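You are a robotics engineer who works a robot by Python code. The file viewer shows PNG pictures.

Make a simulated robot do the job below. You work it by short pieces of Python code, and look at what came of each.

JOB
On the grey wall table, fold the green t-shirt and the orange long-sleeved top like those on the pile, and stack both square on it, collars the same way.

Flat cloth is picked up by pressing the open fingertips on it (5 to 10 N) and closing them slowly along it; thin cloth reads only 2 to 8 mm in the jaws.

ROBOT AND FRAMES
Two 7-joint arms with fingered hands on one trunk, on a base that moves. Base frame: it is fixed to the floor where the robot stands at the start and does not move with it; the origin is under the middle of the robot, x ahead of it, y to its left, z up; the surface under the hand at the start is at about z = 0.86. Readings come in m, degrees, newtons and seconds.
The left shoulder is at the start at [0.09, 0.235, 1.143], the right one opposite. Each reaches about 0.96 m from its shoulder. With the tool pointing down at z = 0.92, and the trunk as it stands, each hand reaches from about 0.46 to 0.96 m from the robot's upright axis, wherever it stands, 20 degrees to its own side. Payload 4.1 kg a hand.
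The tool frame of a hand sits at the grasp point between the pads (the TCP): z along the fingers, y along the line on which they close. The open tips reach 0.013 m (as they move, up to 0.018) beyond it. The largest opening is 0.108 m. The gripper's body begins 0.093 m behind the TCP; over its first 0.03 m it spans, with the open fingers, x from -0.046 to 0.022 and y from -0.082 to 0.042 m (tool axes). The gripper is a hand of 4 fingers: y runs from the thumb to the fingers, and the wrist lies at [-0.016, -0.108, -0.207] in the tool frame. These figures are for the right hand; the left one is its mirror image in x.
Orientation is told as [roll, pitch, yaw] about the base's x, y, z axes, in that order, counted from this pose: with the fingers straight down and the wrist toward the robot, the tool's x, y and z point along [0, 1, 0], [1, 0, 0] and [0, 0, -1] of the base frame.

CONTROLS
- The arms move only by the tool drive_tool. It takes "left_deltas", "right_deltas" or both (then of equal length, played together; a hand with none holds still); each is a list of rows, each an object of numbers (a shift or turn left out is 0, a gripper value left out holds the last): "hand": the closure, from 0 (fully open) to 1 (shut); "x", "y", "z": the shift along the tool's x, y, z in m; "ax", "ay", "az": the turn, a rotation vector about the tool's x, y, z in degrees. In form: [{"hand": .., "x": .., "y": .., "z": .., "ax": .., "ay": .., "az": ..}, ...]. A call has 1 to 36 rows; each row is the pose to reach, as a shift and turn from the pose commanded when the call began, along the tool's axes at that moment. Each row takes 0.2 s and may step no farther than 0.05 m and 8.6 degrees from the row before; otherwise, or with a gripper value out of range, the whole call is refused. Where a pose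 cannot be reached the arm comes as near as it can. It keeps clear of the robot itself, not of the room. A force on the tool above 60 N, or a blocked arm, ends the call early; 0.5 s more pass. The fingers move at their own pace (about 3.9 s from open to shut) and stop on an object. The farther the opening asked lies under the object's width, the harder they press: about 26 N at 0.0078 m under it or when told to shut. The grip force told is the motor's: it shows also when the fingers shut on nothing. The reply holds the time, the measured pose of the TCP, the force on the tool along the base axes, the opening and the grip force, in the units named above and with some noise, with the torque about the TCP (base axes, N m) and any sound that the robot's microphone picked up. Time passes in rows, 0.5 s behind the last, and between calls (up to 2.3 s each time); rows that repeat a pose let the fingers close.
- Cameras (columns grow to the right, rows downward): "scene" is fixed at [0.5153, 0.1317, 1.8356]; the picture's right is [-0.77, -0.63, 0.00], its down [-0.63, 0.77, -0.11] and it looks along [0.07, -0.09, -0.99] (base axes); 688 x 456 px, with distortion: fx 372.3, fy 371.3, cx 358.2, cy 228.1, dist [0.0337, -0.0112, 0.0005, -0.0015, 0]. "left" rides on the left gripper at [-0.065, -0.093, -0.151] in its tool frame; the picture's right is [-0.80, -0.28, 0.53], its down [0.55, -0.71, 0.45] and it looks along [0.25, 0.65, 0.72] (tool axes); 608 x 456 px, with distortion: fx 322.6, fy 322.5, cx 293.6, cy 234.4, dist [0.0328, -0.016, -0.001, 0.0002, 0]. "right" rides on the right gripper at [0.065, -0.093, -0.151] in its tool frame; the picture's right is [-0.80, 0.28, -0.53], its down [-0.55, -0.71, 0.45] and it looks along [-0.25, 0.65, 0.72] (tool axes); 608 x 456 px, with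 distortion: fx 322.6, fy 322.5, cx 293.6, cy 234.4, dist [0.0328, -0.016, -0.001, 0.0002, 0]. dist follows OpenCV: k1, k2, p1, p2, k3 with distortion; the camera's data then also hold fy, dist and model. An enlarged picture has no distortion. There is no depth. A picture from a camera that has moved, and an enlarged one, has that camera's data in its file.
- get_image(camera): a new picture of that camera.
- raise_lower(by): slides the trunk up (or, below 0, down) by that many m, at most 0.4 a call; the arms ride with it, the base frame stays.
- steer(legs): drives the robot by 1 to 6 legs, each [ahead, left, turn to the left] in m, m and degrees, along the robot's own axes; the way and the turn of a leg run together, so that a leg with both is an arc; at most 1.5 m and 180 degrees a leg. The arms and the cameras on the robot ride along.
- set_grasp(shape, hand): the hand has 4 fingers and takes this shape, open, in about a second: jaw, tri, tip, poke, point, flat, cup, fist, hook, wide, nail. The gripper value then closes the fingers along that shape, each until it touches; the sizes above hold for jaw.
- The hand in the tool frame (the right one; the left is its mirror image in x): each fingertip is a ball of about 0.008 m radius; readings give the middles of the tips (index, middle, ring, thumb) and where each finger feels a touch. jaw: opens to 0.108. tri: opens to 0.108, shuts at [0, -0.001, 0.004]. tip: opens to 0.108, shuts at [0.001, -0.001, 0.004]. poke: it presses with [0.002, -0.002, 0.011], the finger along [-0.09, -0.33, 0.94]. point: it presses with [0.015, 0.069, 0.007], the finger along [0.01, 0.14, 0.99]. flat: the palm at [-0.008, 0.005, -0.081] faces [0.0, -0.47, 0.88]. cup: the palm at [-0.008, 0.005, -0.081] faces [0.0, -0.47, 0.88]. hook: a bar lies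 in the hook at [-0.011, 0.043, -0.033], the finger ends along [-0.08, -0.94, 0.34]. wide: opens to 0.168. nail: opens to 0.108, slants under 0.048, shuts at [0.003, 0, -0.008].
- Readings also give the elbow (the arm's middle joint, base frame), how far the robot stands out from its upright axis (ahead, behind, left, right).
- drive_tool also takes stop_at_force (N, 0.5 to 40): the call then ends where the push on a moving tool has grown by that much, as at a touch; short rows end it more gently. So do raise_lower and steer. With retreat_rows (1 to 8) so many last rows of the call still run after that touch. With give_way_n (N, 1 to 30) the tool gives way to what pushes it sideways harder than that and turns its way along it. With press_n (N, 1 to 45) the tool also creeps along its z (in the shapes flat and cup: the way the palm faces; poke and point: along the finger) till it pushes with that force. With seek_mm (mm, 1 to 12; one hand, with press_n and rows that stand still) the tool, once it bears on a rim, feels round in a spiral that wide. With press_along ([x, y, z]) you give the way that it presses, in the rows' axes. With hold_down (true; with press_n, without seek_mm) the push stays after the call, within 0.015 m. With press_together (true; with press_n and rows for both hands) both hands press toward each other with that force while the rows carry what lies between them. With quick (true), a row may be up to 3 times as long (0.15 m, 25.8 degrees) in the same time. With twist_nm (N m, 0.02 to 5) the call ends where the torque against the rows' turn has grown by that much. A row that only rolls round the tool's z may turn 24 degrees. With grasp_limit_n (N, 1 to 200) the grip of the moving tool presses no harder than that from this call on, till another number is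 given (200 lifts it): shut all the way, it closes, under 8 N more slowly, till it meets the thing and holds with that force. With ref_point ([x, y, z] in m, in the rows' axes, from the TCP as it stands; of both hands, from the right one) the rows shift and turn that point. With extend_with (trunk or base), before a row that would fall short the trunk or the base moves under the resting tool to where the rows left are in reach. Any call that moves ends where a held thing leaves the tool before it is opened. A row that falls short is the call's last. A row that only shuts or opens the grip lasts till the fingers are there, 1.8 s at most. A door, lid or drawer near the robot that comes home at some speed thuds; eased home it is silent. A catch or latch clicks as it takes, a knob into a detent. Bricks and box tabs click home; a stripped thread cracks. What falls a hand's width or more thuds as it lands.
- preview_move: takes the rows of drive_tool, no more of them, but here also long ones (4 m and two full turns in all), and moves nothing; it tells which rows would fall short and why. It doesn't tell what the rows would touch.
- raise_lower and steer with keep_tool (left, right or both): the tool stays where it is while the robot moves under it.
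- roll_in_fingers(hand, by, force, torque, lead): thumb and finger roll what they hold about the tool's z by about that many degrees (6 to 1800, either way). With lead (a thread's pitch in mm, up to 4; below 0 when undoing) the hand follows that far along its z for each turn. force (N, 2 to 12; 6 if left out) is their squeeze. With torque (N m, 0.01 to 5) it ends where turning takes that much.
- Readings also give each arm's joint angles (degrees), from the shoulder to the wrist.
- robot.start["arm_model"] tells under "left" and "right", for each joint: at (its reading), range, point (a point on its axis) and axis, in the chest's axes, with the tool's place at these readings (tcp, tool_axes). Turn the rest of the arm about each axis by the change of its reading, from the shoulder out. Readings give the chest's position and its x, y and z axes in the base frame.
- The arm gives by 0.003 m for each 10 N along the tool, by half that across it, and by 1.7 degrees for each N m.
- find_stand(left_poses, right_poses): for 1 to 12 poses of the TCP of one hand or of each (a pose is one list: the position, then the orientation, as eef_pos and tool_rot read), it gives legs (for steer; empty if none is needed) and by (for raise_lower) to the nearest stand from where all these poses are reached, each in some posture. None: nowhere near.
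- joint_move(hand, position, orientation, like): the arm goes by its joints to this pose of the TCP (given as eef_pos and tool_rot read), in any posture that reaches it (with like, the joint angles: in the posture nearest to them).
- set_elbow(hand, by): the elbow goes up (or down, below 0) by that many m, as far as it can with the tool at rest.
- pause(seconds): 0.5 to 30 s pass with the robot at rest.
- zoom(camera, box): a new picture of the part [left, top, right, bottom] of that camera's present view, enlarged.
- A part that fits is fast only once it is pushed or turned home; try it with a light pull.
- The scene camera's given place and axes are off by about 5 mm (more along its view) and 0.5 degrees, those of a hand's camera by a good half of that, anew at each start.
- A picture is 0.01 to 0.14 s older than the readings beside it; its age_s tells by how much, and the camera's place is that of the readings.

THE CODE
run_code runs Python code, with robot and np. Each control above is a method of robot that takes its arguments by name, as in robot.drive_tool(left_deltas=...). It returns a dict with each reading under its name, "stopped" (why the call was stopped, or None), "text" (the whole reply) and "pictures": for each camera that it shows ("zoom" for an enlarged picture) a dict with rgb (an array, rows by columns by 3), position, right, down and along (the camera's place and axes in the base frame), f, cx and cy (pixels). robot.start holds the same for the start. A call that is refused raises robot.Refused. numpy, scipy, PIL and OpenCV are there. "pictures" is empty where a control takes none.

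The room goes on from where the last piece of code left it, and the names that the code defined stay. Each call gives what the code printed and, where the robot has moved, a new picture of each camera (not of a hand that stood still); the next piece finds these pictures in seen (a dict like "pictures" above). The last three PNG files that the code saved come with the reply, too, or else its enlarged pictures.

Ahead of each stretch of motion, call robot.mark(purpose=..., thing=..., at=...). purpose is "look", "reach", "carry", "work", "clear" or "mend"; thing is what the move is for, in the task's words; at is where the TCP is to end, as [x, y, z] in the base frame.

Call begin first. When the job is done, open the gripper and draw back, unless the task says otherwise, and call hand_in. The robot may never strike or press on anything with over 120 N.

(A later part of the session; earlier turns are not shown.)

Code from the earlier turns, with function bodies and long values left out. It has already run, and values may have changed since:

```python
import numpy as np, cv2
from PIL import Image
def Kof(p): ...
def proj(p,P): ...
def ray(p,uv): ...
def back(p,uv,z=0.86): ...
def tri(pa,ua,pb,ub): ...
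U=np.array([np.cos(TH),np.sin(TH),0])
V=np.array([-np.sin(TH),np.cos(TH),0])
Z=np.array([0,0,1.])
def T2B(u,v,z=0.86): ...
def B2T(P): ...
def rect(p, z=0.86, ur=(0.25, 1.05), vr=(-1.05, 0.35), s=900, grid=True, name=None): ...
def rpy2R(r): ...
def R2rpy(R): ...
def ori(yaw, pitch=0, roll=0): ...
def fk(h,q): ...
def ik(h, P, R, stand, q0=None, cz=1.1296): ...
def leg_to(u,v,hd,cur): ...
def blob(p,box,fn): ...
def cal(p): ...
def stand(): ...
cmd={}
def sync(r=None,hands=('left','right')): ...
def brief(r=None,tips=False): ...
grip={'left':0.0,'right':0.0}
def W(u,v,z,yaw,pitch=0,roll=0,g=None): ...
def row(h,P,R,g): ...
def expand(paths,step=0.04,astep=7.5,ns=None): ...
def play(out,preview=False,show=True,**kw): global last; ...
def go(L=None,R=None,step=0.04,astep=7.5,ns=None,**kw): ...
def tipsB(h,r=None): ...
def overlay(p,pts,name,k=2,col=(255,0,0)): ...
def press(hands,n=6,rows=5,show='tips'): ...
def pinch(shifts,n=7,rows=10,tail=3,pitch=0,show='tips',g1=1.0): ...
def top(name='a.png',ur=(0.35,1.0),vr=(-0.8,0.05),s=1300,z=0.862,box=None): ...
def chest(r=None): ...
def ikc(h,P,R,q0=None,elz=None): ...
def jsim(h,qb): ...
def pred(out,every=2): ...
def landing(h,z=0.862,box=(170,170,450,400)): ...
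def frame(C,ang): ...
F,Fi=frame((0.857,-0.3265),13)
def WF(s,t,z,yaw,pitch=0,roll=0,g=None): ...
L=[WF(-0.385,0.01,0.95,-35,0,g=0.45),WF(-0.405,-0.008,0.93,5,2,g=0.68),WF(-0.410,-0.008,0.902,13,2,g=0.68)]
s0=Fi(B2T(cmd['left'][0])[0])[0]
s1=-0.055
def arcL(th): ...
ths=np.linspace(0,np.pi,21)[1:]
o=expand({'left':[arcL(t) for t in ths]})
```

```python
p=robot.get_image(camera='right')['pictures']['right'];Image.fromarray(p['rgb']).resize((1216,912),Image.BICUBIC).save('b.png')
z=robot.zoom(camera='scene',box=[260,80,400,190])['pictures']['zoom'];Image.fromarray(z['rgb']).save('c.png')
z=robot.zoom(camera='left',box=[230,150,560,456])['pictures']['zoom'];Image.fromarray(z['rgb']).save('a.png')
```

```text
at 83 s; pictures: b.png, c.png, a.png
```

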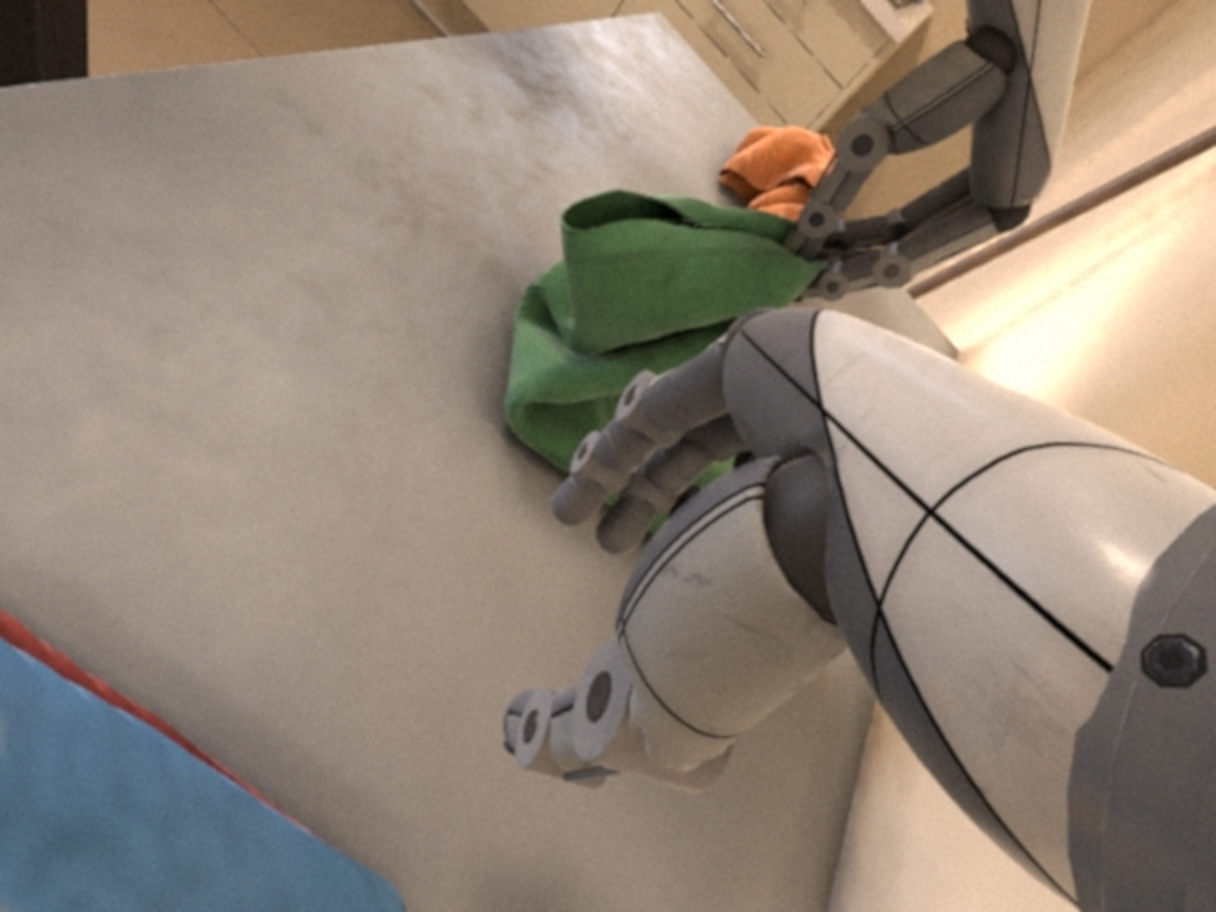

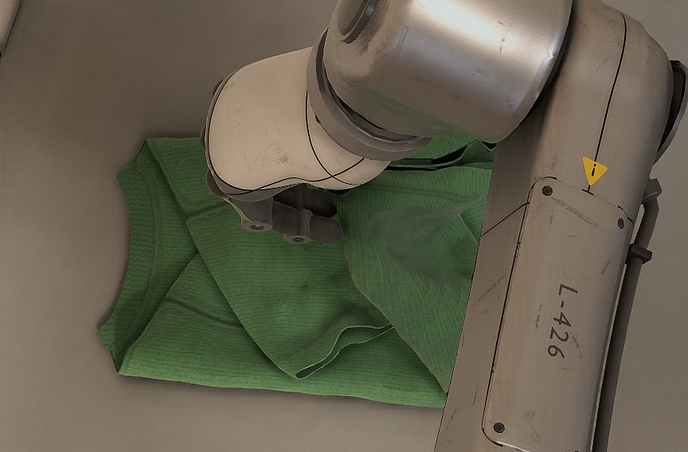

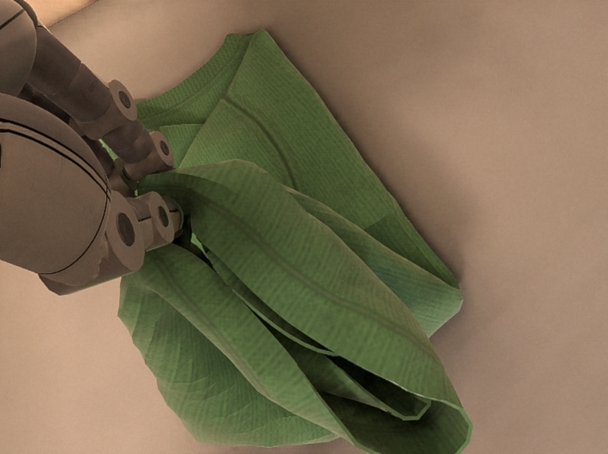

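```python
robot.mark(purpose='mend',thing='green t-shirt',at=WF(-0.395,-0.008,0.885,13)[0].tolist())
go([WF(-0.20,-0.004,1.05,13,-8),WF(-0.26,-0.005,1.055,13,-3),WF(-0.32,-0.007,1.03,13,2),WF(-0.355,-0.008,0.99,13,4)],step=0.025)
p=robot.get_image(camera='right')['pictures']['right'];robot.zoom(camera='right',box=[60,0,400,260]);
```

```text
t 85.2 stopped: None
left uvz [ 0.5126 -0.4137  0.9861] rpy [ 0.1 -3.9 13.1] F [ 0.   1.6 -0.1] w 0.0 gf 26.1 q [101, 20, -92, 126, 61, -100, 141] el [ 0.49 -0.11  1.29]
right uvz [ 0.7106 -0.6096  0.9995] rpy [1.000e-01 0.000e+00 1.052e+02] F [-0.2  0.3  0.3] w 0.0534 gf 0.1 q [68, 55, -47, 72, 115, -93, -73] el [ 0.42 -0.78  1.18]
["left joints allow a turn about the tool's z of: [100.0, -40.0]"]
at 85 s; pictures: scene, left, 105_zoom.png
```

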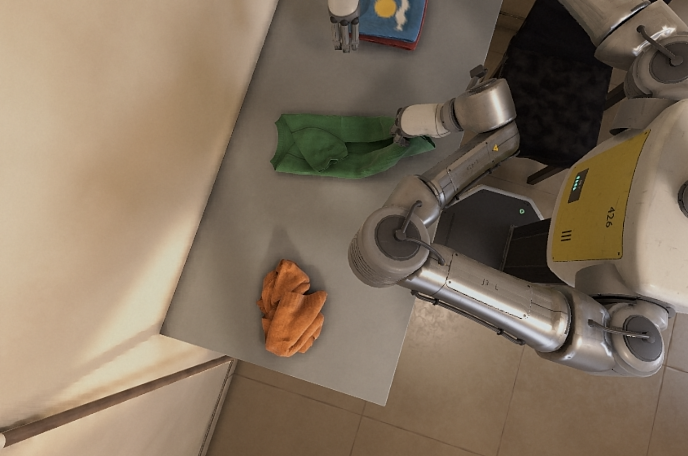

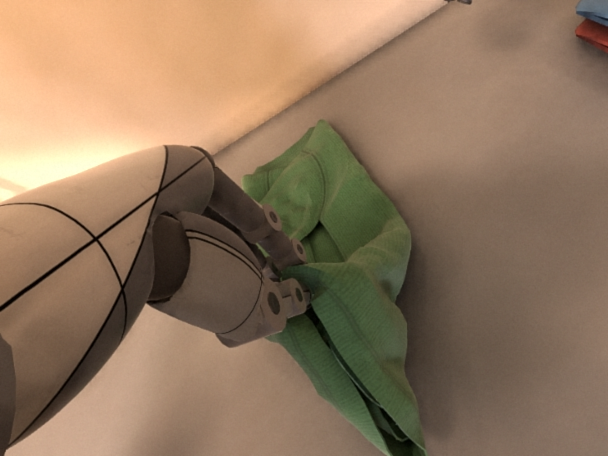

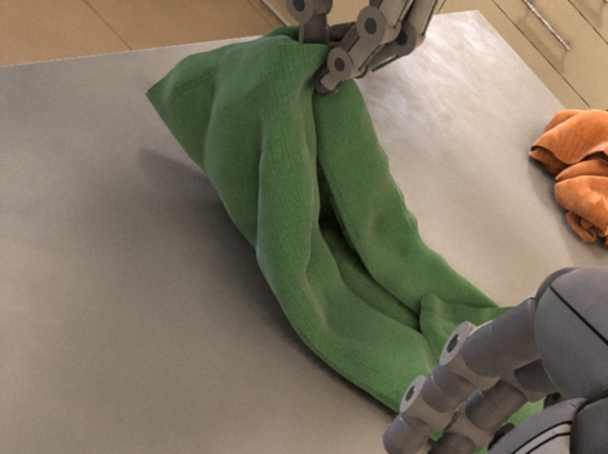

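```python
go([WF(-0.375,-0.008,0.955,13,4),WF(-0.385,-0.008,0.925,13,3)],step=0.015)
robot.zoom(camera='right',box=[60,0,330,220]);robot.zoom(camera='scene',box=[330,100,470,200]);
```

```text
t 87.1 stopped: None
left uvz [ 0.483  -0.4204  0.9217] rpy [-0.2 -3.1 13.1] F [-0.1 -1.9  1.2] w 0.0 gf 26.2 q [96, 14, -98, 126, 55, -100, 148] el [ 0.5  -0.14  1.24]
right uvz [ 0.7105 -0.6097  0.9995] rpy [1.000e-01 0.000e+00 1.052e+02] F [-0.3  0.2  0.5] w 0.0534 gf 0.1 q [68, 55, -47, 72, 115, -93, -73] el [ 0.42 -0.78  1.18]
["left joints allow a turn about the tool's z of: [190.0, -30.0]"]
at 87 s; pictures: scene, left, 108_zoom.png, 109_zoom.png
```

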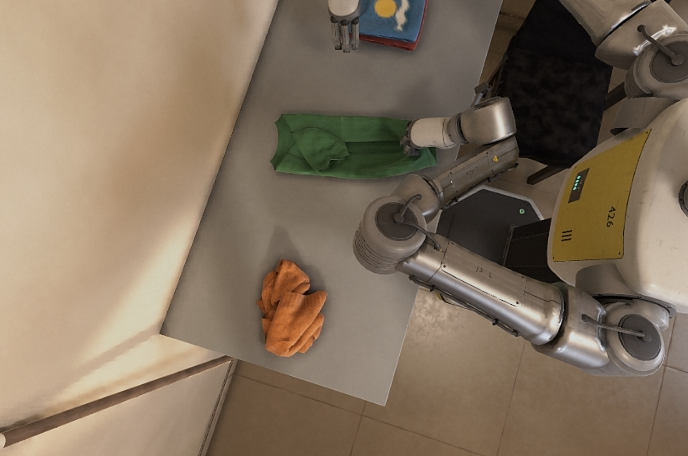

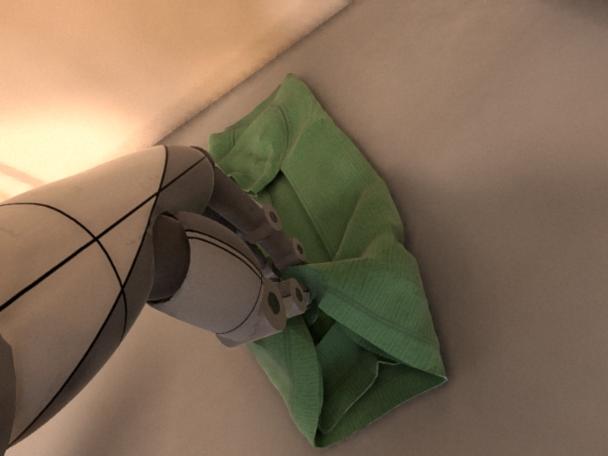

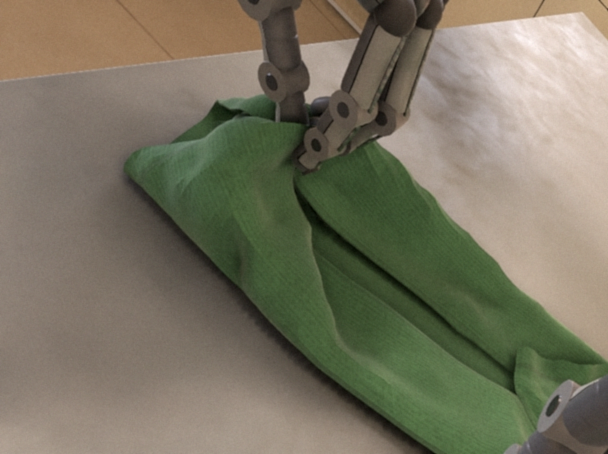

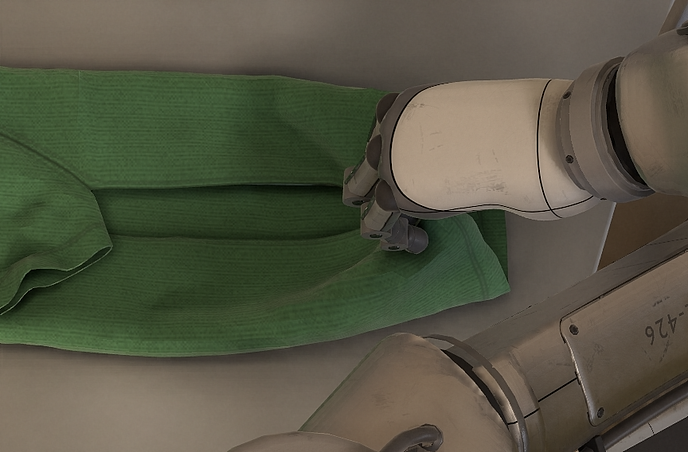

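```python
robot.mark(purpose='mend',thing='green t-shirt',at=WF(-0.405,-0.008,0.885,13)[0].tolist())
go([WF(-0.392,-0.008,0.886,13,2,g=1.0),WF(-0.409,-0.008,0.886,13,2,g=0.66),WF(-0.409,-0.006,0.915,11,2,g=0.66),WF(-0.405,0.045,0.925,-5,2,6,g=0.67)],ns=[4,7,3,4],show='tips')
print(ori(0,0,6)[:,2]@V)
zl=landing('left',z=0.866,box=(170,150,520,440));top();
```

```text
t 91.2 stopped: None
left uvz [ 0.4515 -0.3733  0.9217] rpy [ 6.  -1.8 -4.9] F [ 0.5 -1.5  0.2] w 0.0354 gf 0.0 q [98, 21, -104, 137, 48, -95, 136] el [ 0.5  -0.1   1.26]
   tips [[-0.009, 0.0262, 0.0036], [0.0088, 0.0265, 0.004], [0.0272, 0.0258, -0.0001], [0.0019, -0.0252, 0.0026]] {}
right uvz [ 0.7107 -0.6097  0.9997] rpy [1.000e-01 0.000e+00 1.052e+02] F [-0.4  0.4  0.9] w 0.0534 gf 0.1 q [68, 55, -47, 72, 115, -93, -73] el [ 0.42 -0.78  1.18]
   tips [[0.0089, 0.0341, 0.0038], [-0.0097, 0.0349, 0.003], [-0.0269, 0.035, -0.0007], [-0.0034, -0.0343, 0.0033]] {}
["left joints allow a turn about the tool's z of: [150.0, -40.0]"]
0.10452846326765347
left [[0.477, -0.384, 0.918], [0.479, -0.366, 0.919], [0.479, -0.349, 0.925], [0.427, -0.369, 0.919]]
at 91 s; pictures: scene, left, left.png, a.png
```

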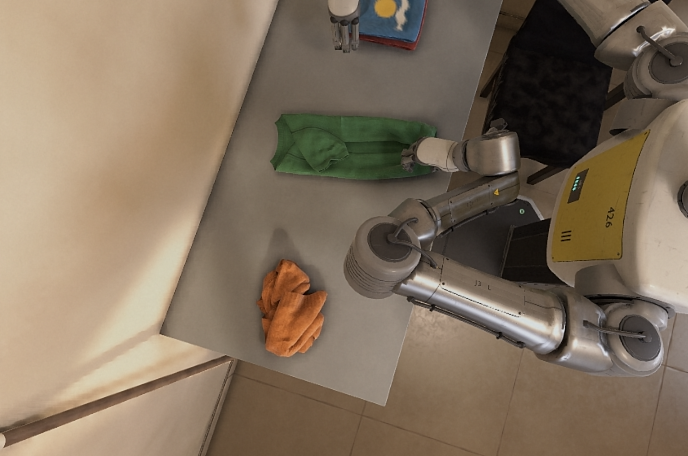

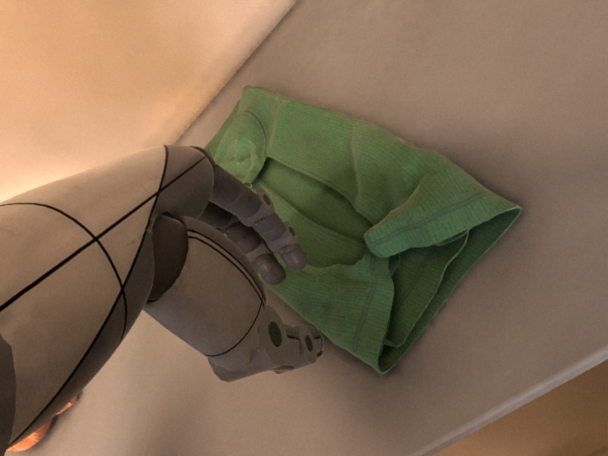

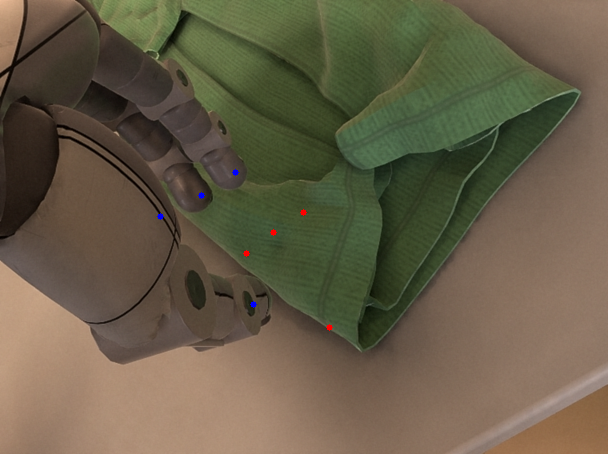

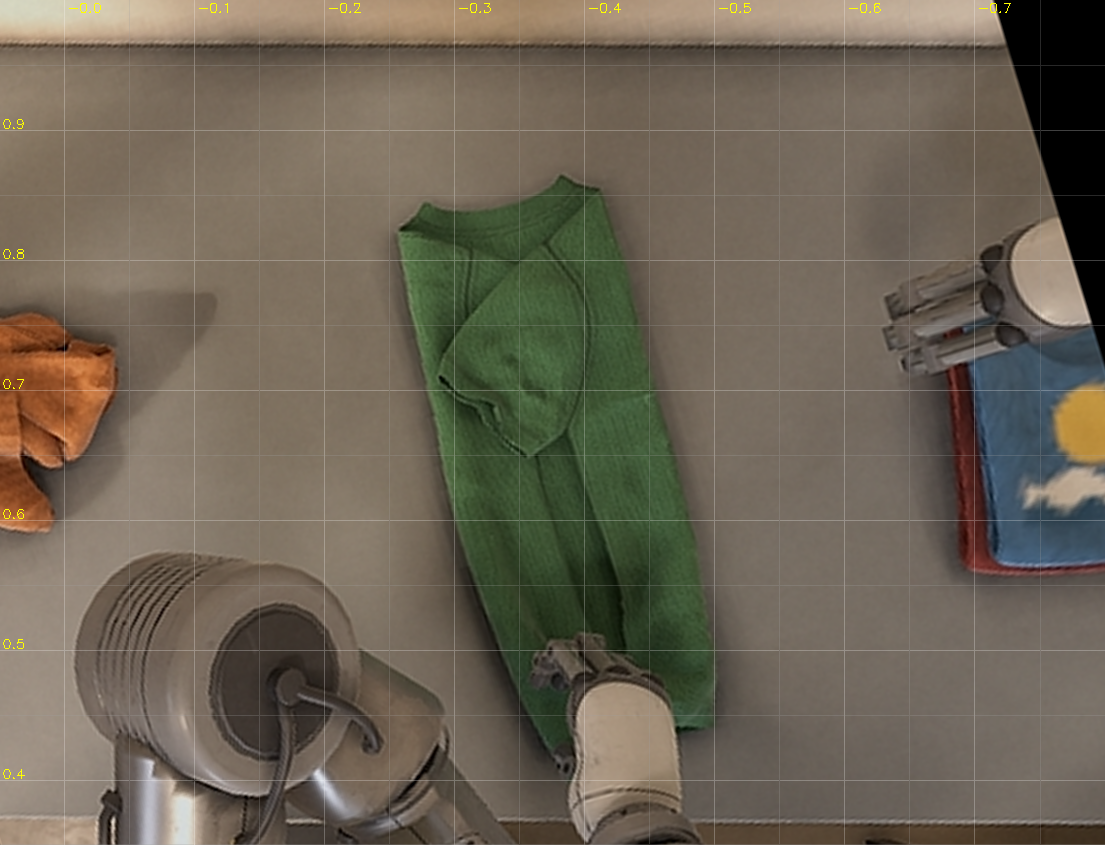

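```python
c=B2T(back(seen['left'],[[384,374],[521,208],[330,338],[280,298],[470,177],[440,155]],0.865));print(c.round(4));print([np.round(Fi(x),3) for x in c])
def ikz(h,w,dz,q0=None,du=0):
    return ikc(h,w[0]-dz*Z-du*U,w[1],q0=q0)
for dz in (0.08,0.14):
  for h,w in [('left',WF(-0.413,0.028,0.875,0,2,-6)),('right',WF(-0.410,-0.060,0.875,28,2,6)),('right',WF(-0.410,-0.060,0.92,28,2,6)),('left',WF(-0.055,0.07,0.905,0,-20,-6)),('right',WF(-0.055,-0.07,0.905,28,-20,6))]:
    q,e,er,el=ikz(h,w,dz,q0=[70,40,-70,120,55,-85,70] if h=='right' else None);print(dz,h,B2T(w[0])[0].round(3),q.round(0),round(e,4),round(er,1),(el+[0,0,dz]).round(2))
```

```text
[[ 0.4115 -0.3777  0.865 ]
 [ 0.4437 -0.4978  0.865 ]
 [ 0.4509 -0.3556  0.865 ]
 [ 0.5074 -0.3292  0.865 ]
 [ 0.4814 -0.4953  0.865 ]
 [ 0.512  -0.4954  0.865 ]]
[array([-0.446,  0.05 ]), array([-0.441, -0.074]), array([-0.402,  0.063]), array([-0.341,  0.076]), array([-0.404, -0.08 ]), array([-0.374, -0.087])]
0.08 left [ 0.448 -0.392  0.875] [  82.   16. -117.  126.   24.  -89.  146.] 0.0 0.0 [ 0.49 -0.09  1.22]
0.08 right [ 0.471 -0.477  0.875] [ 28.  64. -71. 136.  12. -54.  66.] 0.0 0.0 [ 0.25 -0.87  1.12]
0.08 right [ 0.471 -0.477  0.92 ] [ 32.  67. -69. 141.  17. -58.  67.] 0.0 0.0 [ 0.26 -0.88  1.15]
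0.08 left [ 0.788 -0.271  0.905] [ 78.  25. -88.  64.  76. -58.  62.] 0.0 0.0 [ 0.49 -0.03  1.23]
0.08 right [ 0.819 -0.407  0.905] [ 72.  19. -63.  41.  76. -65.   8.] 0.0 0.0 [ 0.49 -0.56  1.19]
0.14 left [ 0.448 -0.392  0.875] [  76.   14. -121.  118.   19.  -86.  147.] 0.0 0.0 [ 0.48 -0.1   1.24]
0.14 right [ 0.471 -0.477  0.875] [ 23.  59. -72. 127.   6. -48.  65.] 0.0 0.0 [ 0.23 -0.86  1.15]
0.14 right [ 0.471 -0.477  0.92 ] [ 26.  63. -71. 134.  10. -53.  66.] 0.0 0.0 [ 0.24 -0.87  1.17]
0.14 left [ 0.788 -0.271  0.905] [ 74.  20. -90.  56.  76. -53.  60.] 0.0 0.0 [ 0.49 -0.06  1.25]
0.14 right [ 0.819 -0.407  0.905] [ 74.  10. -74.  21.  90. -56.  -3.] 0.0019 0.6 [ 0.48 -0.5   1.24]
at 91 s; pictures: none, as the robot has not moved
```

```python
robot.mark(purpose='reach',thing='green t-shirt',at=WF(-0.410,0.031,0.90,-5)[0].tolist())
last=robot.raise_lower(by=0.11,keep_tool='both');brief();sync()
L=[WF(-0.408,0.04,0.915,-5,2,-6,g=0.67),WF(-0.410,0.031,0.897,-5,2,-8,g=0.67)]
R=[W(0.53,-0.54,0.94,55,0,4,g=0.67),WF(-0.406,-0.055,0.897,31,2,8,g=0.67)]
o=expand({'left':L,'right':R},step=0.03,astep=7);pred(o,3);r=play(o,preview=True)
```

```text
t 93.5 stopped: None
left uvz [ 0.4513 -0.3739  0.921 ] rpy [ 6.1 -1.7 -4.8] F [1.4 1.9 0.4] w 0.0354 gf 0.1 q [88, 14, -116, 128, 35, -92, 139] el [ 0.5  -0.11  1.29]
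right uvz [ 0.7107 -0.6099  0.9983] rpy [  0.2   0.  105.2] F [-0.1 -0.6 -0.4] w 0.0534 gf 0.0 q [61, 51, -50, 68, 111, -86, -80] el [ 0.41 -0.77  1.24]
left 0 [ 0.451 -0.375  0.92 ] [  87.   15. -116.  127.   33.  -91.  139.] 0.0 [ 0.5  -0.11  1.28]
left 3 [ 0.451 -0.377  0.918] [  85.   17. -117.  128.   28.  -89.  141.] 0.0 [ 0.5  -0.09  1.28]
left 6 [ 0.451 -0.379  0.916] [  84.   19. -118.  128.   23.  -86.  142.] 0.0 [ 0.5  -0.08  1.27]
left 9 [ 0.45  -0.384  0.906] [  82.   19. -119.  127.   19.  -85.  143.] 0.0 [ 0.49 -0.07  1.26]
left 11 [ 0.451 -0.389  0.897] [  81.   19. -119.  125.   18.  -84.  144.] 0.0 [ 0.49 -0.07  1.25]
right 0 [ 0.688 -0.601  0.991] [ 57.  54. -50.  77. 111. -80. -71.] 0.0 [ 0.39 -0.8   1.23]
right 3 [ 0.62  -0.575  0.969] [ 46.  64. -50. 103. 101. -60. -42.] 0.0 [ 0.33 -0.85  1.22]
right 6 [ 0.553 -0.549  0.947] [ 31.  66. -46. 122.  75. -52.  -7.] 0.0 [ 0.26 -0.88  1.18]
right 9 [ 0.502 -0.506  0.918] [ 15.  56. -40. 132.  44. -58.  21.] 0.0 [ 0.21 -0.85  1.1 ]
right 11 [ 0.474 -0.471  0.897] [  7.  46. -41. 135.  25. -65.  34.] 0.0 [ 0.17 -0.81  1.03]
12 rows; every row is in reach
left fingertips at the last pose, as now bent (base frame): [[0.592, -0.188, 0.896], [0.587, -0.171, 0.893], [0.582, -0.154, 0.895], [0.539, -0.193, 0.893]]
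right fingertips at the last pose, as now bent (base frame): [[0.631, -0.222, 0.896], [0.646, -0.232, 0.893], [0.66, -0.242, 0.895], [0.599, -0.284, 0.892]]
at 94 s; pictures: scene
```

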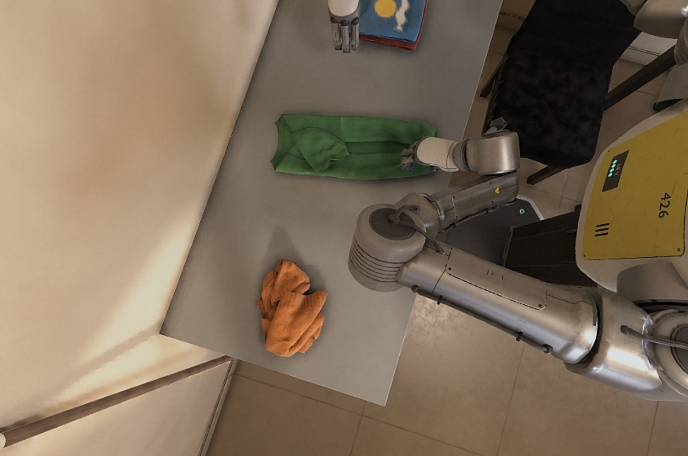

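```python
play(o,show='tips');zl=landing('left',z=0.866,box=(170,150,520,440));zr=landing('right',z=0.866,box=(90,150,440,440))
```

```text
t 96.5 stopped: None
left uvz [ 0.451  -0.3882  0.8969] rpy [-8.1 -2.3 -5.3] F [-1.1  3.1  0.9] w 0.0354 gf 0.0 q [80, 19, -119, 126, 17, -84, 144] el [ 0.49 -0.07  1.25]
   tips [[-0.009, 0.0262, 0.0036], [0.0088, 0.0265, 0.004], [0.0272, 0.0258, -0.0001], [0.0019, -0.0252, 0.0026]] {}
right uvz [ 0.4739 -0.4702  0.8971] rpy [ 8.  -2.5 30.9] F [ 1.2 -1.5  0. ] w 0.0374 gf 0.2 q [13, 53, -51, 135, 22, -59, 44] el [ 0.19 -0.84  1.08]
   tips [[0.0075, 0.026, 0.004], [-0.0099, 0.0263, 0.0036], [-0.0269, 0.0252, 0.001], [-0.0018, -0.0258, 0.003]] {}
["left joints allow a turn about the tool's z of: [330.0, -50.0]", "right joints allow a turn about the tool's z of: [40.0, -290.0]"]
left [[0.476, -0.4, 0.896], [0.478, -0.383, 0.893], [0.479, -0.364, 0.894], [0.426, -0.384, 0.893]]
right [[0.492, -0.45, 0.895], [0.501, -0.465, 0.893], [0.509, -0.48, 0.893], [0.453, -0.484, 0.893]]
at 97 s; pictures: scene, right, left, left.png, right.png
```

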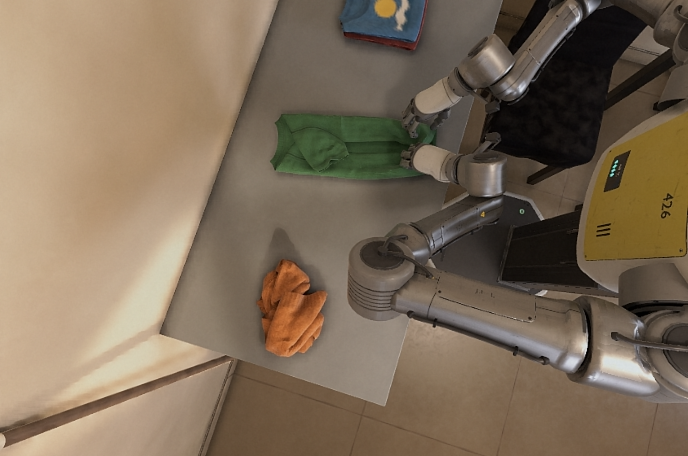

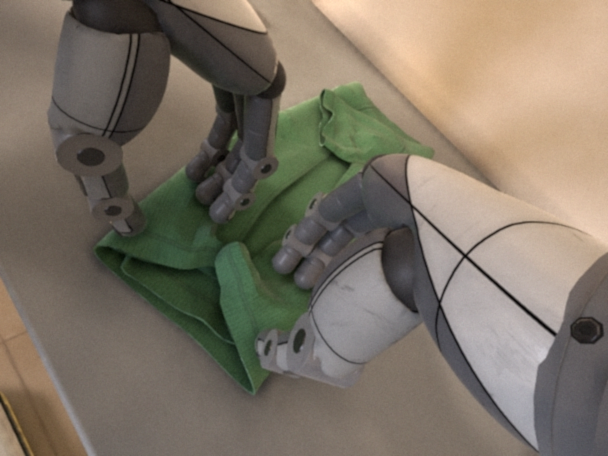

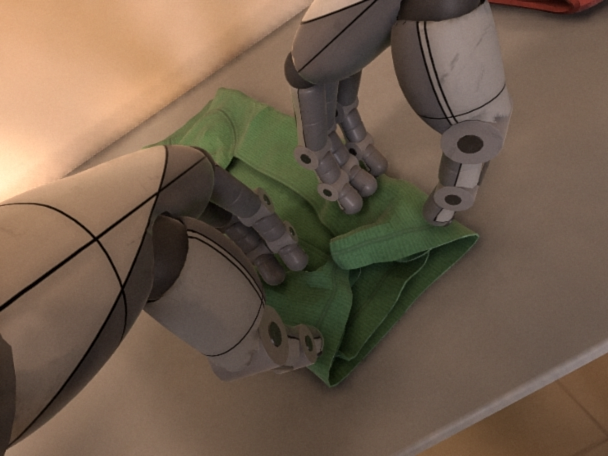

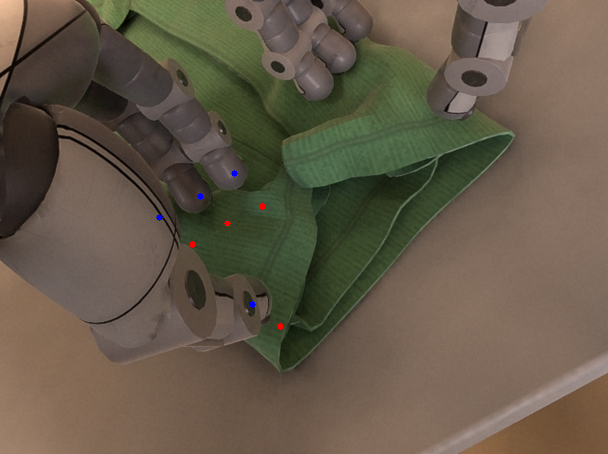

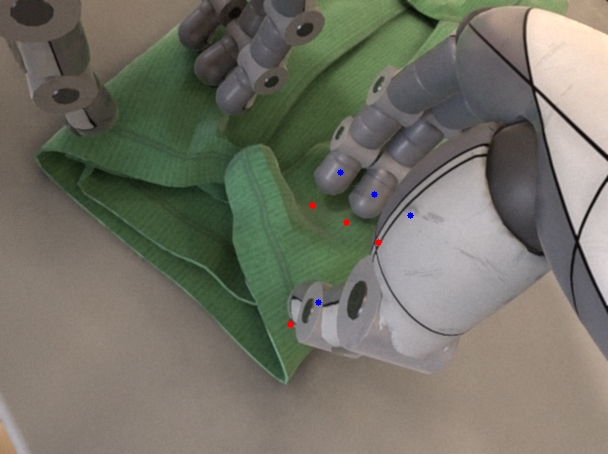

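```python
def pinchv(shifts,n=8,rows=10,tail=3,show='tips',g1=1.0):
    out={}
    for h,s in shifts.items():
        P,R=cmd[h];g0=grip[h];d=s[0]*U+s[1]*V
        o=[(P+d*(i/rows),R,g0+(g1-g0)*i/rows) for i in range(1,rows+1)]
        out[h]=o+[o[-1]]*tail
    return play(out,press_n=n,show=show)
robot.mark(purpose='reach',thing='green t-shirt',at=WF(-0.390,0.033,0.875,-5)[0].tolist())
go([WF(-0.407,0.034,0.880,-5,2,-7)],[WF(-0.405,-0.058,0.880,31,2,7)],ns=[3],show=False)
press(('left','right'),7,5,show='tips')
a13=np.array([np.cos(np.radians(13)),np.sin(np.radians(13))])
pinchv({'left':a13*0.017,'right':a13*0.017})
robot.zoom(camera='left',box=[200,150,520,420]);robot.zoom(camera='right',box=[70,150,390,420]);
```

```text
t 99.8 stopped: None
left uvz [ 0.4531 -0.3846  0.8773] rpy [-7.1 -2.2 -5.3] F [-0.8  1.5  3.9] w 0.0359 gf 0.0 q [79, 18, -121, 123, 16, -83, 144] el [ 0.49 -0.07  1.24]
   tips [[-0.009, 0.0262, 0.0036], [0.0088, 0.0265, 0.004], [0.0282, 0.0262, 0.0003], [0.0019, -0.0252, 0.0026]] {}
right uvz [ 0.4758 -0.4735  0.8774] rpy [ 7.2 -2.4 31. ] F [0.1 0.4 5.7] w 0.0344 gf 0.0 q [12, 53, -51, 132, 20, -57, 43] el [ 0.19 -0.84  1.07]
   tips [[0.0075, 0.026, 0.004], [-0.0096, 0.0244, 0.0039], [-0.0282, 0.0263, 0.0], [-0.0021, -0.0263, 0.0031]] {}
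["left joints allow a turn about the tool's z of: [320.0, -60.0]", "right joints allow a turn about the tool's z of: [40.0, -290.0]"]
t 103.0 stopped: None
left uvz [ 0.4689 -0.3829  0.8746] rpy [-7.2 -2.4 -5.4] F [-1.8 -2.4  8.7] w 0.0095 gf 26.2 q [79, 19, -121, 121, 16, -80, 142] el [ 0.49 -0.06  1.24]
   tips [[-0.0077, 0.0134, 0.0041], [0.0105, 0.0102, 0.0037], [0.0264, 0.0084, -0.002], [-0.0018, -0.0031, 0.0003]] {}
right uvz [ 0.4918 -0.4689  0.8758] rpy [ 7.2 -2.5 31. ] F [-2.4 -0.1  9. ] w 0.012 gf 25.5 q [14, 51, -52, 130, 22, -56, 42] el [ 0.2  -0.83  1.06]
   tips [[0.0075, 0.0142, 0.0038], [-0.0113, 0.0122, 0.002], [-0.0281, 0.0097, 0.0002], [0.0026, -0.0009, -0.0011]] {}
["left joints allow a turn about the tool's z of: [330.0, -60.0]", "right joints allow a turn about the tool's z of: [30.0, -290.0]"]
at 103 s; pictures: scene, right, left, 125_zoom.png, 126_zoom.png
```

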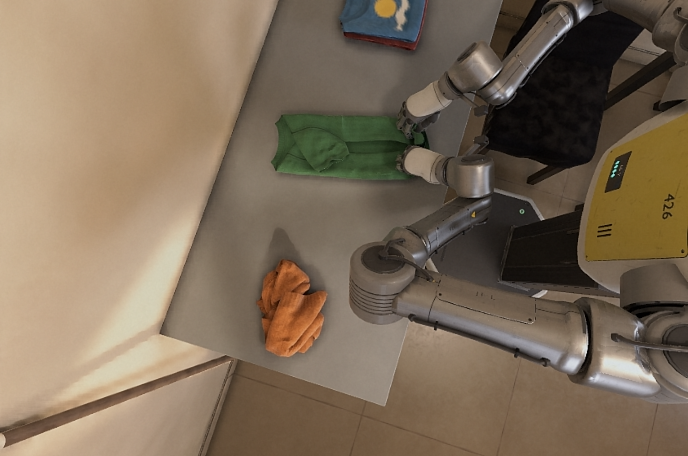

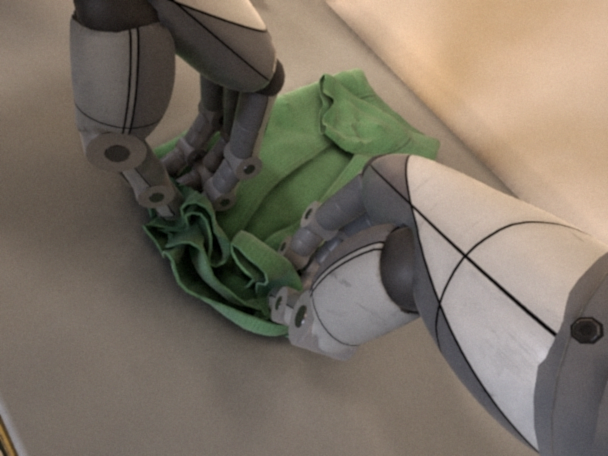

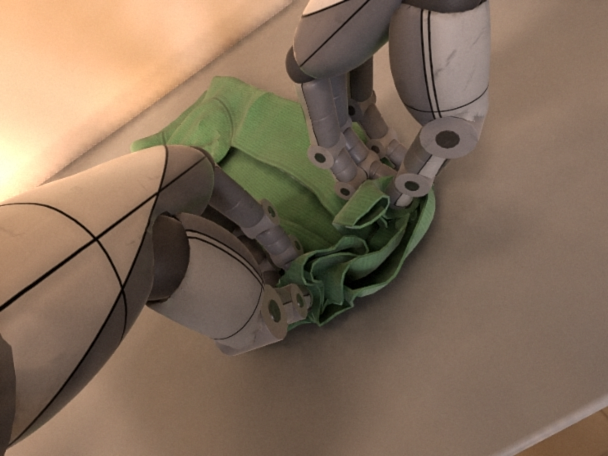

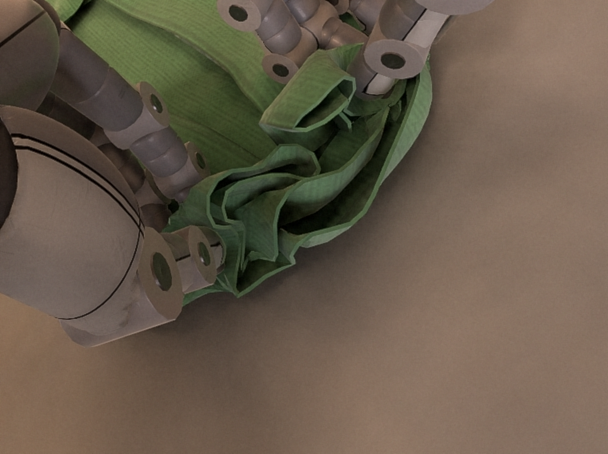

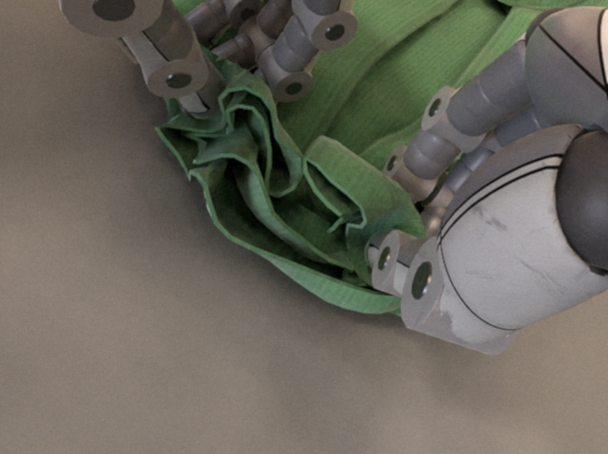

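```python
sync();sl,tl=Fi(B2T(cmd['left'][0])[0]);sr,tr=Fi(B2T(cmd['right'][0])[0]);print(sl,tl,sr,tr)
s1=-0.055
def arc2(th):
    f=th/np.pi;c=(1-np.cos(th))/2;k=min(1,f*3);z=0.878+0.135*np.sin(th)+0.030*c
    return (WF(sl+(s1-sl)*c,tl+0.008*k+0.011*c,z,-5+12*f,2-22*f,-7),WF(sr+(s1-sr)*c,tr-0.008*k+0.011*c,z,31-12*f,2-22*f,7))
ths=np.linspace(0,np.pi,21)[1:]
o=expand({'left':[arc2(t)[0] for t in ths],'right':[arc2(t)[1] for t in ths]});pred(o,5);play(o,preview=True)
robot.mark(purpose='work',thing='green t-shirt',at=arc2(np.pi)[0][0].tolist())
play({h:o[h][:12] for h in o});
```

```text
-0.3908515709442219 0.03238746587850792 -0.3878477769767418 -0.05660476536557829
left 0 [ 0.471 -0.381  0.899] [  82.   21. -118.  124.   20.  -80.  141.] 0.0 [ 0.49 -0.06  1.26]
left 5 [ 0.534 -0.358  0.993] [  92.   32. -109.  126.   39.  -70.  132.] 0.0 [ 0.49 -0.01  1.36]
left 10 [ 0.655 -0.325  1.029] [  95.   37. -105.  108.   59.  -56.  110.] 0.0 [0.48 0.01 1.39]
left 15 [ 0.761 -0.297  0.984] [  89.   30. -102.   80.   76.  -51.   85.] 0.0 [ 0.49 -0.02  1.33]
left 19 [ 0.792 -0.289  0.908] [ 81.  20. -99.  57.  84. -51.  70.] 0.0 [ 0.49 -0.07  1.26]
right 0 [ 0.494 -0.47   0.899] [ 17.  52. -51. 132.  25. -61.  44.] 0.0 [ 0.22 -0.83  1.08]
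right 5 [ 0.56  -0.458  0.993] [ 35.  52. -47. 130.  45. -75.  48.] 0.0 [ 0.31 -0.81  1.13]
right 10 [ 0.68  -0.427  1.029] [ 52.  41. -47. 106.  56. -80.  41.] 0.0 [ 0.41 -0.74  1.16]
right 15 [ 0.785 -0.399  0.984] [ 63.  27. -51.  70.  60. -74.  29.] 0.0 [ 0.46 -0.63  1.18]
right 19 [ 0.815 -0.391  0.908] [ 69.  13. -55.  37.  65. -65.  16.] 0.0 [ 0.47 -0.53  1.19]
20 rows; every row is in reach
left fingertips at the last pose, as now bent (base frame): [[0.857, 0.036, 0.896], [0.845, 0.05, 0.896], [0.835, 0.064, 0.9], [0.84, 0.034, 0.905]]
right fingertips at the last pose, as now bent (base frame): [[0.908, -0.036, 0.896], [0.918, -0.052, 0.897], [0.928, -0.066, 0.898], [0.901, -0.049, 0.906]]
t 106.0 stopped: None
left uvz [ 0.6801 -0.3167  1.0221] rpy [-6.9 11.4  2.3] F [-0.4  0.3 -0.7] w 0.0 gf 26.0 q [97, 37, -107, 105, 62, -53, 107] el [0.48 0.01 1.4 ]
right uvz [ 0.7043 -0.4201  1.0228] rpy [ 7.  11.4 23.8] F [ 0.6 -0.8 -0.9] w 0.0074 gf 26.5 q [55, 39, -48, 101, 57, -79, 41] el [ 0.42 -0.72  1.17]
["left joints allow a turn about the tool's z of: [40.0, -40.0]", "right joints allow a turn about the tool's z of: [20.0, -100.0]"]
at 106 s; pictures: scene, right, left
```

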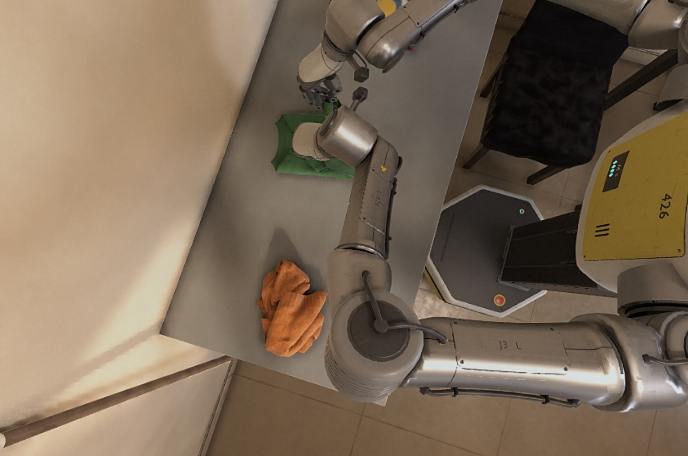

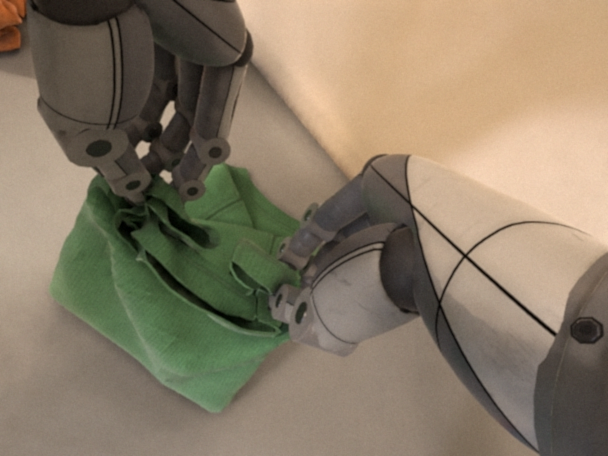

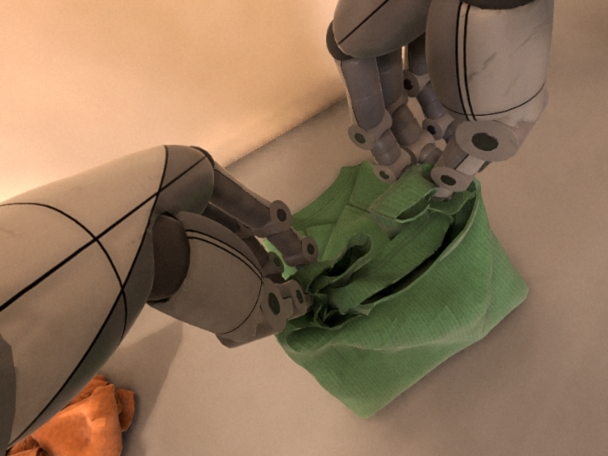

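```python
b13=np.array([-a13[1],a13[0]]);bB=b13[0]*U+b13[1]*V
o2={h:[(w[0]+sg*bB*0.008*min(1,(i+1)/4),w[1],None) for i,w in enumerate(o[h][12:])] for h,sg in (('left',1),('right',-1))}
play(o2,show='tips');top();
```

```text
t 109.7 stopped: None
left uvz [ 0.7908 -0.2784  0.9036] rpy [-6.8 20.3  7. ] F [ 0.3 -0.6 -0.1] w 0.0 gf 26.1 q [84, 22, -105, 62, 86, -47, 74] el [ 0.5  -0.06  1.28]
   tips [[-0.01, 0.0122, 0.0062], [0.0094, 0.0086, 0.0051], [0.0264, 0.0084, -0.002], [-0.002, -0.0019, -0.0001]] {}
right uvz [ 0.8193 -0.3979  0.9039] rpy [ 6.6 20.3 18.7] F [ 0.3 -0.1  0. ] w 0.0072 gf 25.7 q [67, 16, -54, 42, 63, -67, 18] el [ 0.47 -0.55  1.18]
   tips [[0.0075, 0.0142, 0.0038], [-0.011, 0.0097, 0.0031], [-0.0278, 0.0068, 0.0001], [0.0028, 0.0003, -0.0009]] {}
["left joints allow a turn about the tool's z of: [50.0, -20.0]", "right joints allow a turn about the tool's z of: [10.0, -10.0]"]
at 110 s; pictures: scene, right, left, a.png
```

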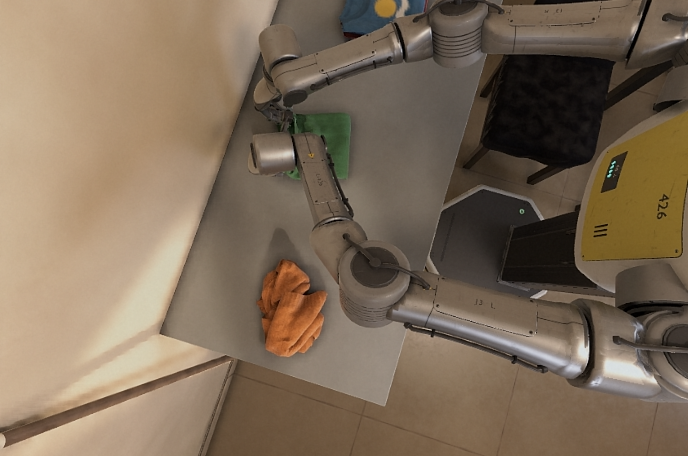

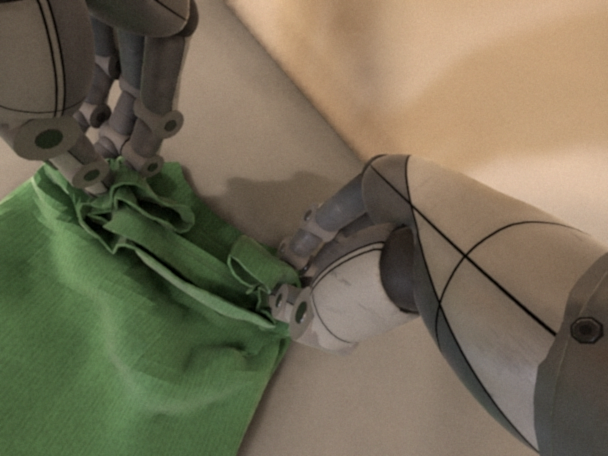

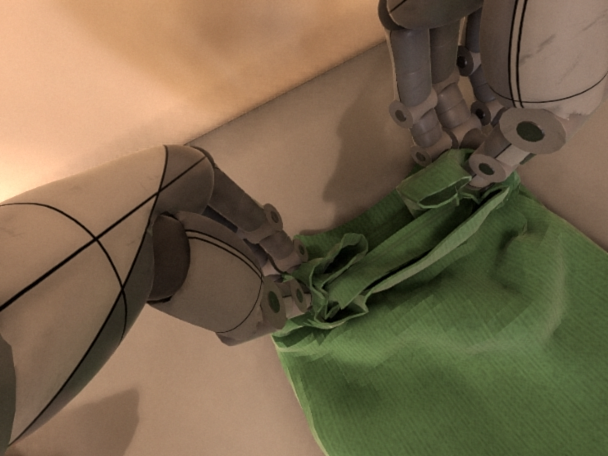

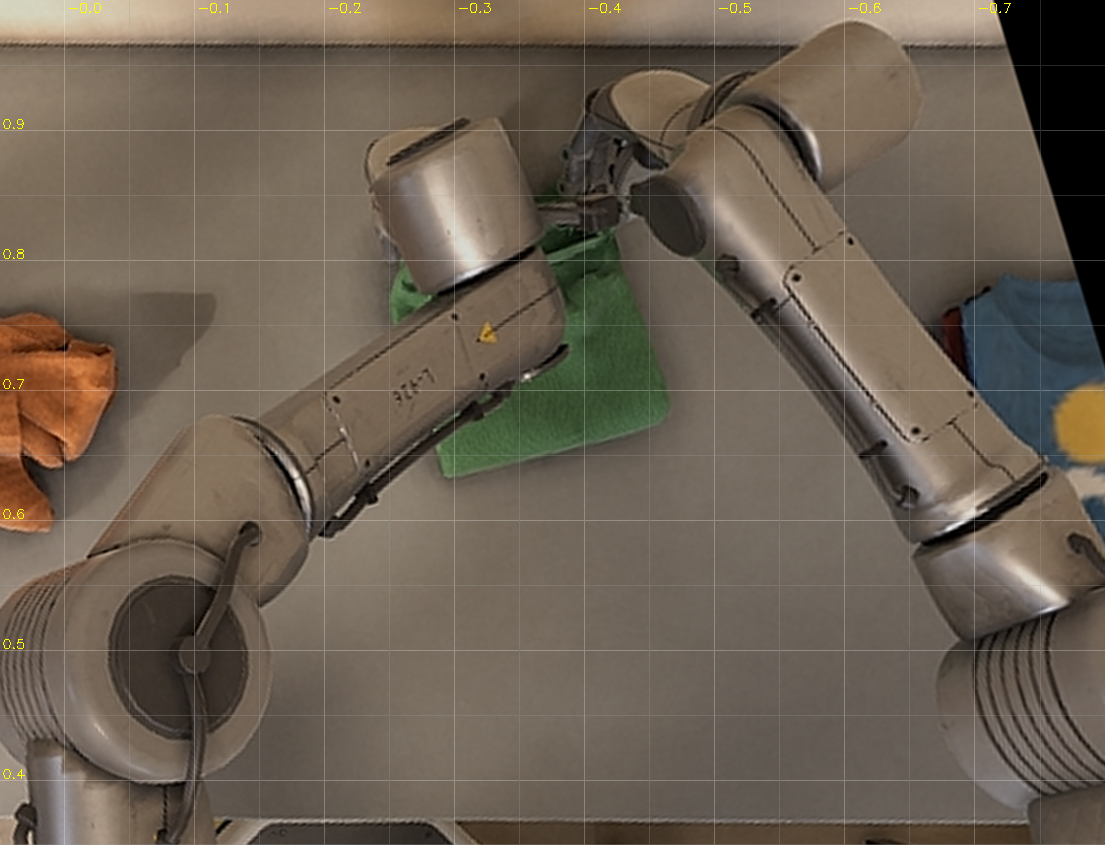

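```python
sync();sl,tl=Fi(B2T(cmd['left'][0])[0]);sr,tr=Fi(B2T(cmd['right'][0])[0])
L=[WF(sl+0.016,tl,0.911,7,-16,-7,g=0.72),WF(sl+0.052,tl,0.913,7,-4,-7,g=0.76),WF(sl+0.045,tl+0.02,0.96,0,0,-5,g=0.7),WF(-0.10,0.16,0.99,-15,0,0,g=0.6)]
R=[WF(sr+0.016,tr,0.911,19,-16,7,g=0.72),WF(sr+0.052,tr,0.913,19,-4,7,g=0.76),WF(sr+0.045,tr-0.01,0.96,28,0,5,g=0.7),WF(-0.10,-0.09,0.99,60,0,0,g=0.6)]
o=expand({'left':L,'right':R},ns=[6,5,3,5]);pred(o,4);play(o,preview=True)
robot.mark(purpose='clear',thing='green t-shirt',at=L[-1][0].tolist())
play(o);top();
```

```text
left 0 [ 0.793 -0.278  0.905] [  84.   22. -105.   61.   86.  -47.   73.] 0.0 [ 0.5  -0.06  1.28]
left 4 [ 0.804 -0.275  0.91 ] [  84.   22. -106.   61.   83.  -45.   75.] 0.0 [ 0.5  -0.06  1.28]
left 8 [ 0.827 -0.27   0.912] [  83.   23. -108.   63.   70.  -41.   85.] 0.0 [ 0.5  -0.05  1.28]
left 12 [ 0.834 -0.255  0.944] [  84.   29. -108.   72.   56.  -40.   92.] 0.0 [ 0.5  -0.02  1.3 ]
left 16 [ 0.766 -0.215  0.978] [  86.   43. -109.   94.   44.  -41.   92.] 0.0 [0.47 0.07 1.34]
left 18 [ 0.724 -0.193  0.99 ] [  87.   50. -110.  104.   39.  -41.   90.] 0.0 [0.46 0.1  1.36]
right 0 [ 0.822 -0.397  0.905] [ 68.  14. -54.  38.  64. -65.  16.] 0.0 [ 0.48 -0.54  1.19]
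right 4 [ 0.832 -0.395  0.91 ] [ 68.  15. -54.  39.  63. -63.  16.] 0.0 [ 0.48 -0.54  1.19]
right 8 [ 0.856 -0.389  0.912] [ 66.  16. -54.  42.  60. -55.  18.] 0.0 [ 0.47 -0.56  1.18]
right 12 [ 0.867 -0.394  0.944] [ 64.  21. -52.  52.  58. -52.  15.] 0.0 [ 0.47 -0.59  1.17]
right 16 [ 0.814 -0.421  0.978] [ 60.  32. -50.  72.  69. -58.  -5.] 0.0 [ 0.45 -0.67  1.18]
right 18 [ 0.78  -0.437  0.99 ] [ 58.  37. -49.  79.  77. -61. -18.] 0.0 [ 0.44 -0.7   1.18]
19 rows; every row is in reach
left fingertips at the last pose, as now bent (base frame): [[0.755, 0.088, 0.984], [0.75, 0.107, 0.985], [0.746, 0.124, 0.991], [0.741, 0.094, 0.988]]
right fingertips at the last pose, as now bent (base frame): [[0.881, -0.092, 0.986], [0.899, -0.101, 0.987], [0.915, -0.105, 0.99], [0.884, -0.108, 0.99]]
t 114.2 stopped: None
left uvz [ 0.7221 -0.1929  0.9893] rpy [ -0.1  -0.6 -14.8] F [-0.2 -0.6 -0.4] w 0.0431 gf 0.0 q [90, 50, -114, 105, 36, -40, 95] el [0.45 0.1  1.37]
right uvz [ 0.7777 -0.437   0.9905] rpy [-0.3 -0.5 60.2] F [ 0.9 -0.5 -0.3] w 0.0422 gf 0.0 q [58, 39, -50, 81, 77, -60, -17] el [ 0.43 -0.71  1.18]
["left joints allow a turn about the tool's z of: [130.0, -130.0]", "right joints allow a turn about the tool's z of: [170.0, -50.0]"]
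at 114 s; pictures: scene, right, left, a.png
```

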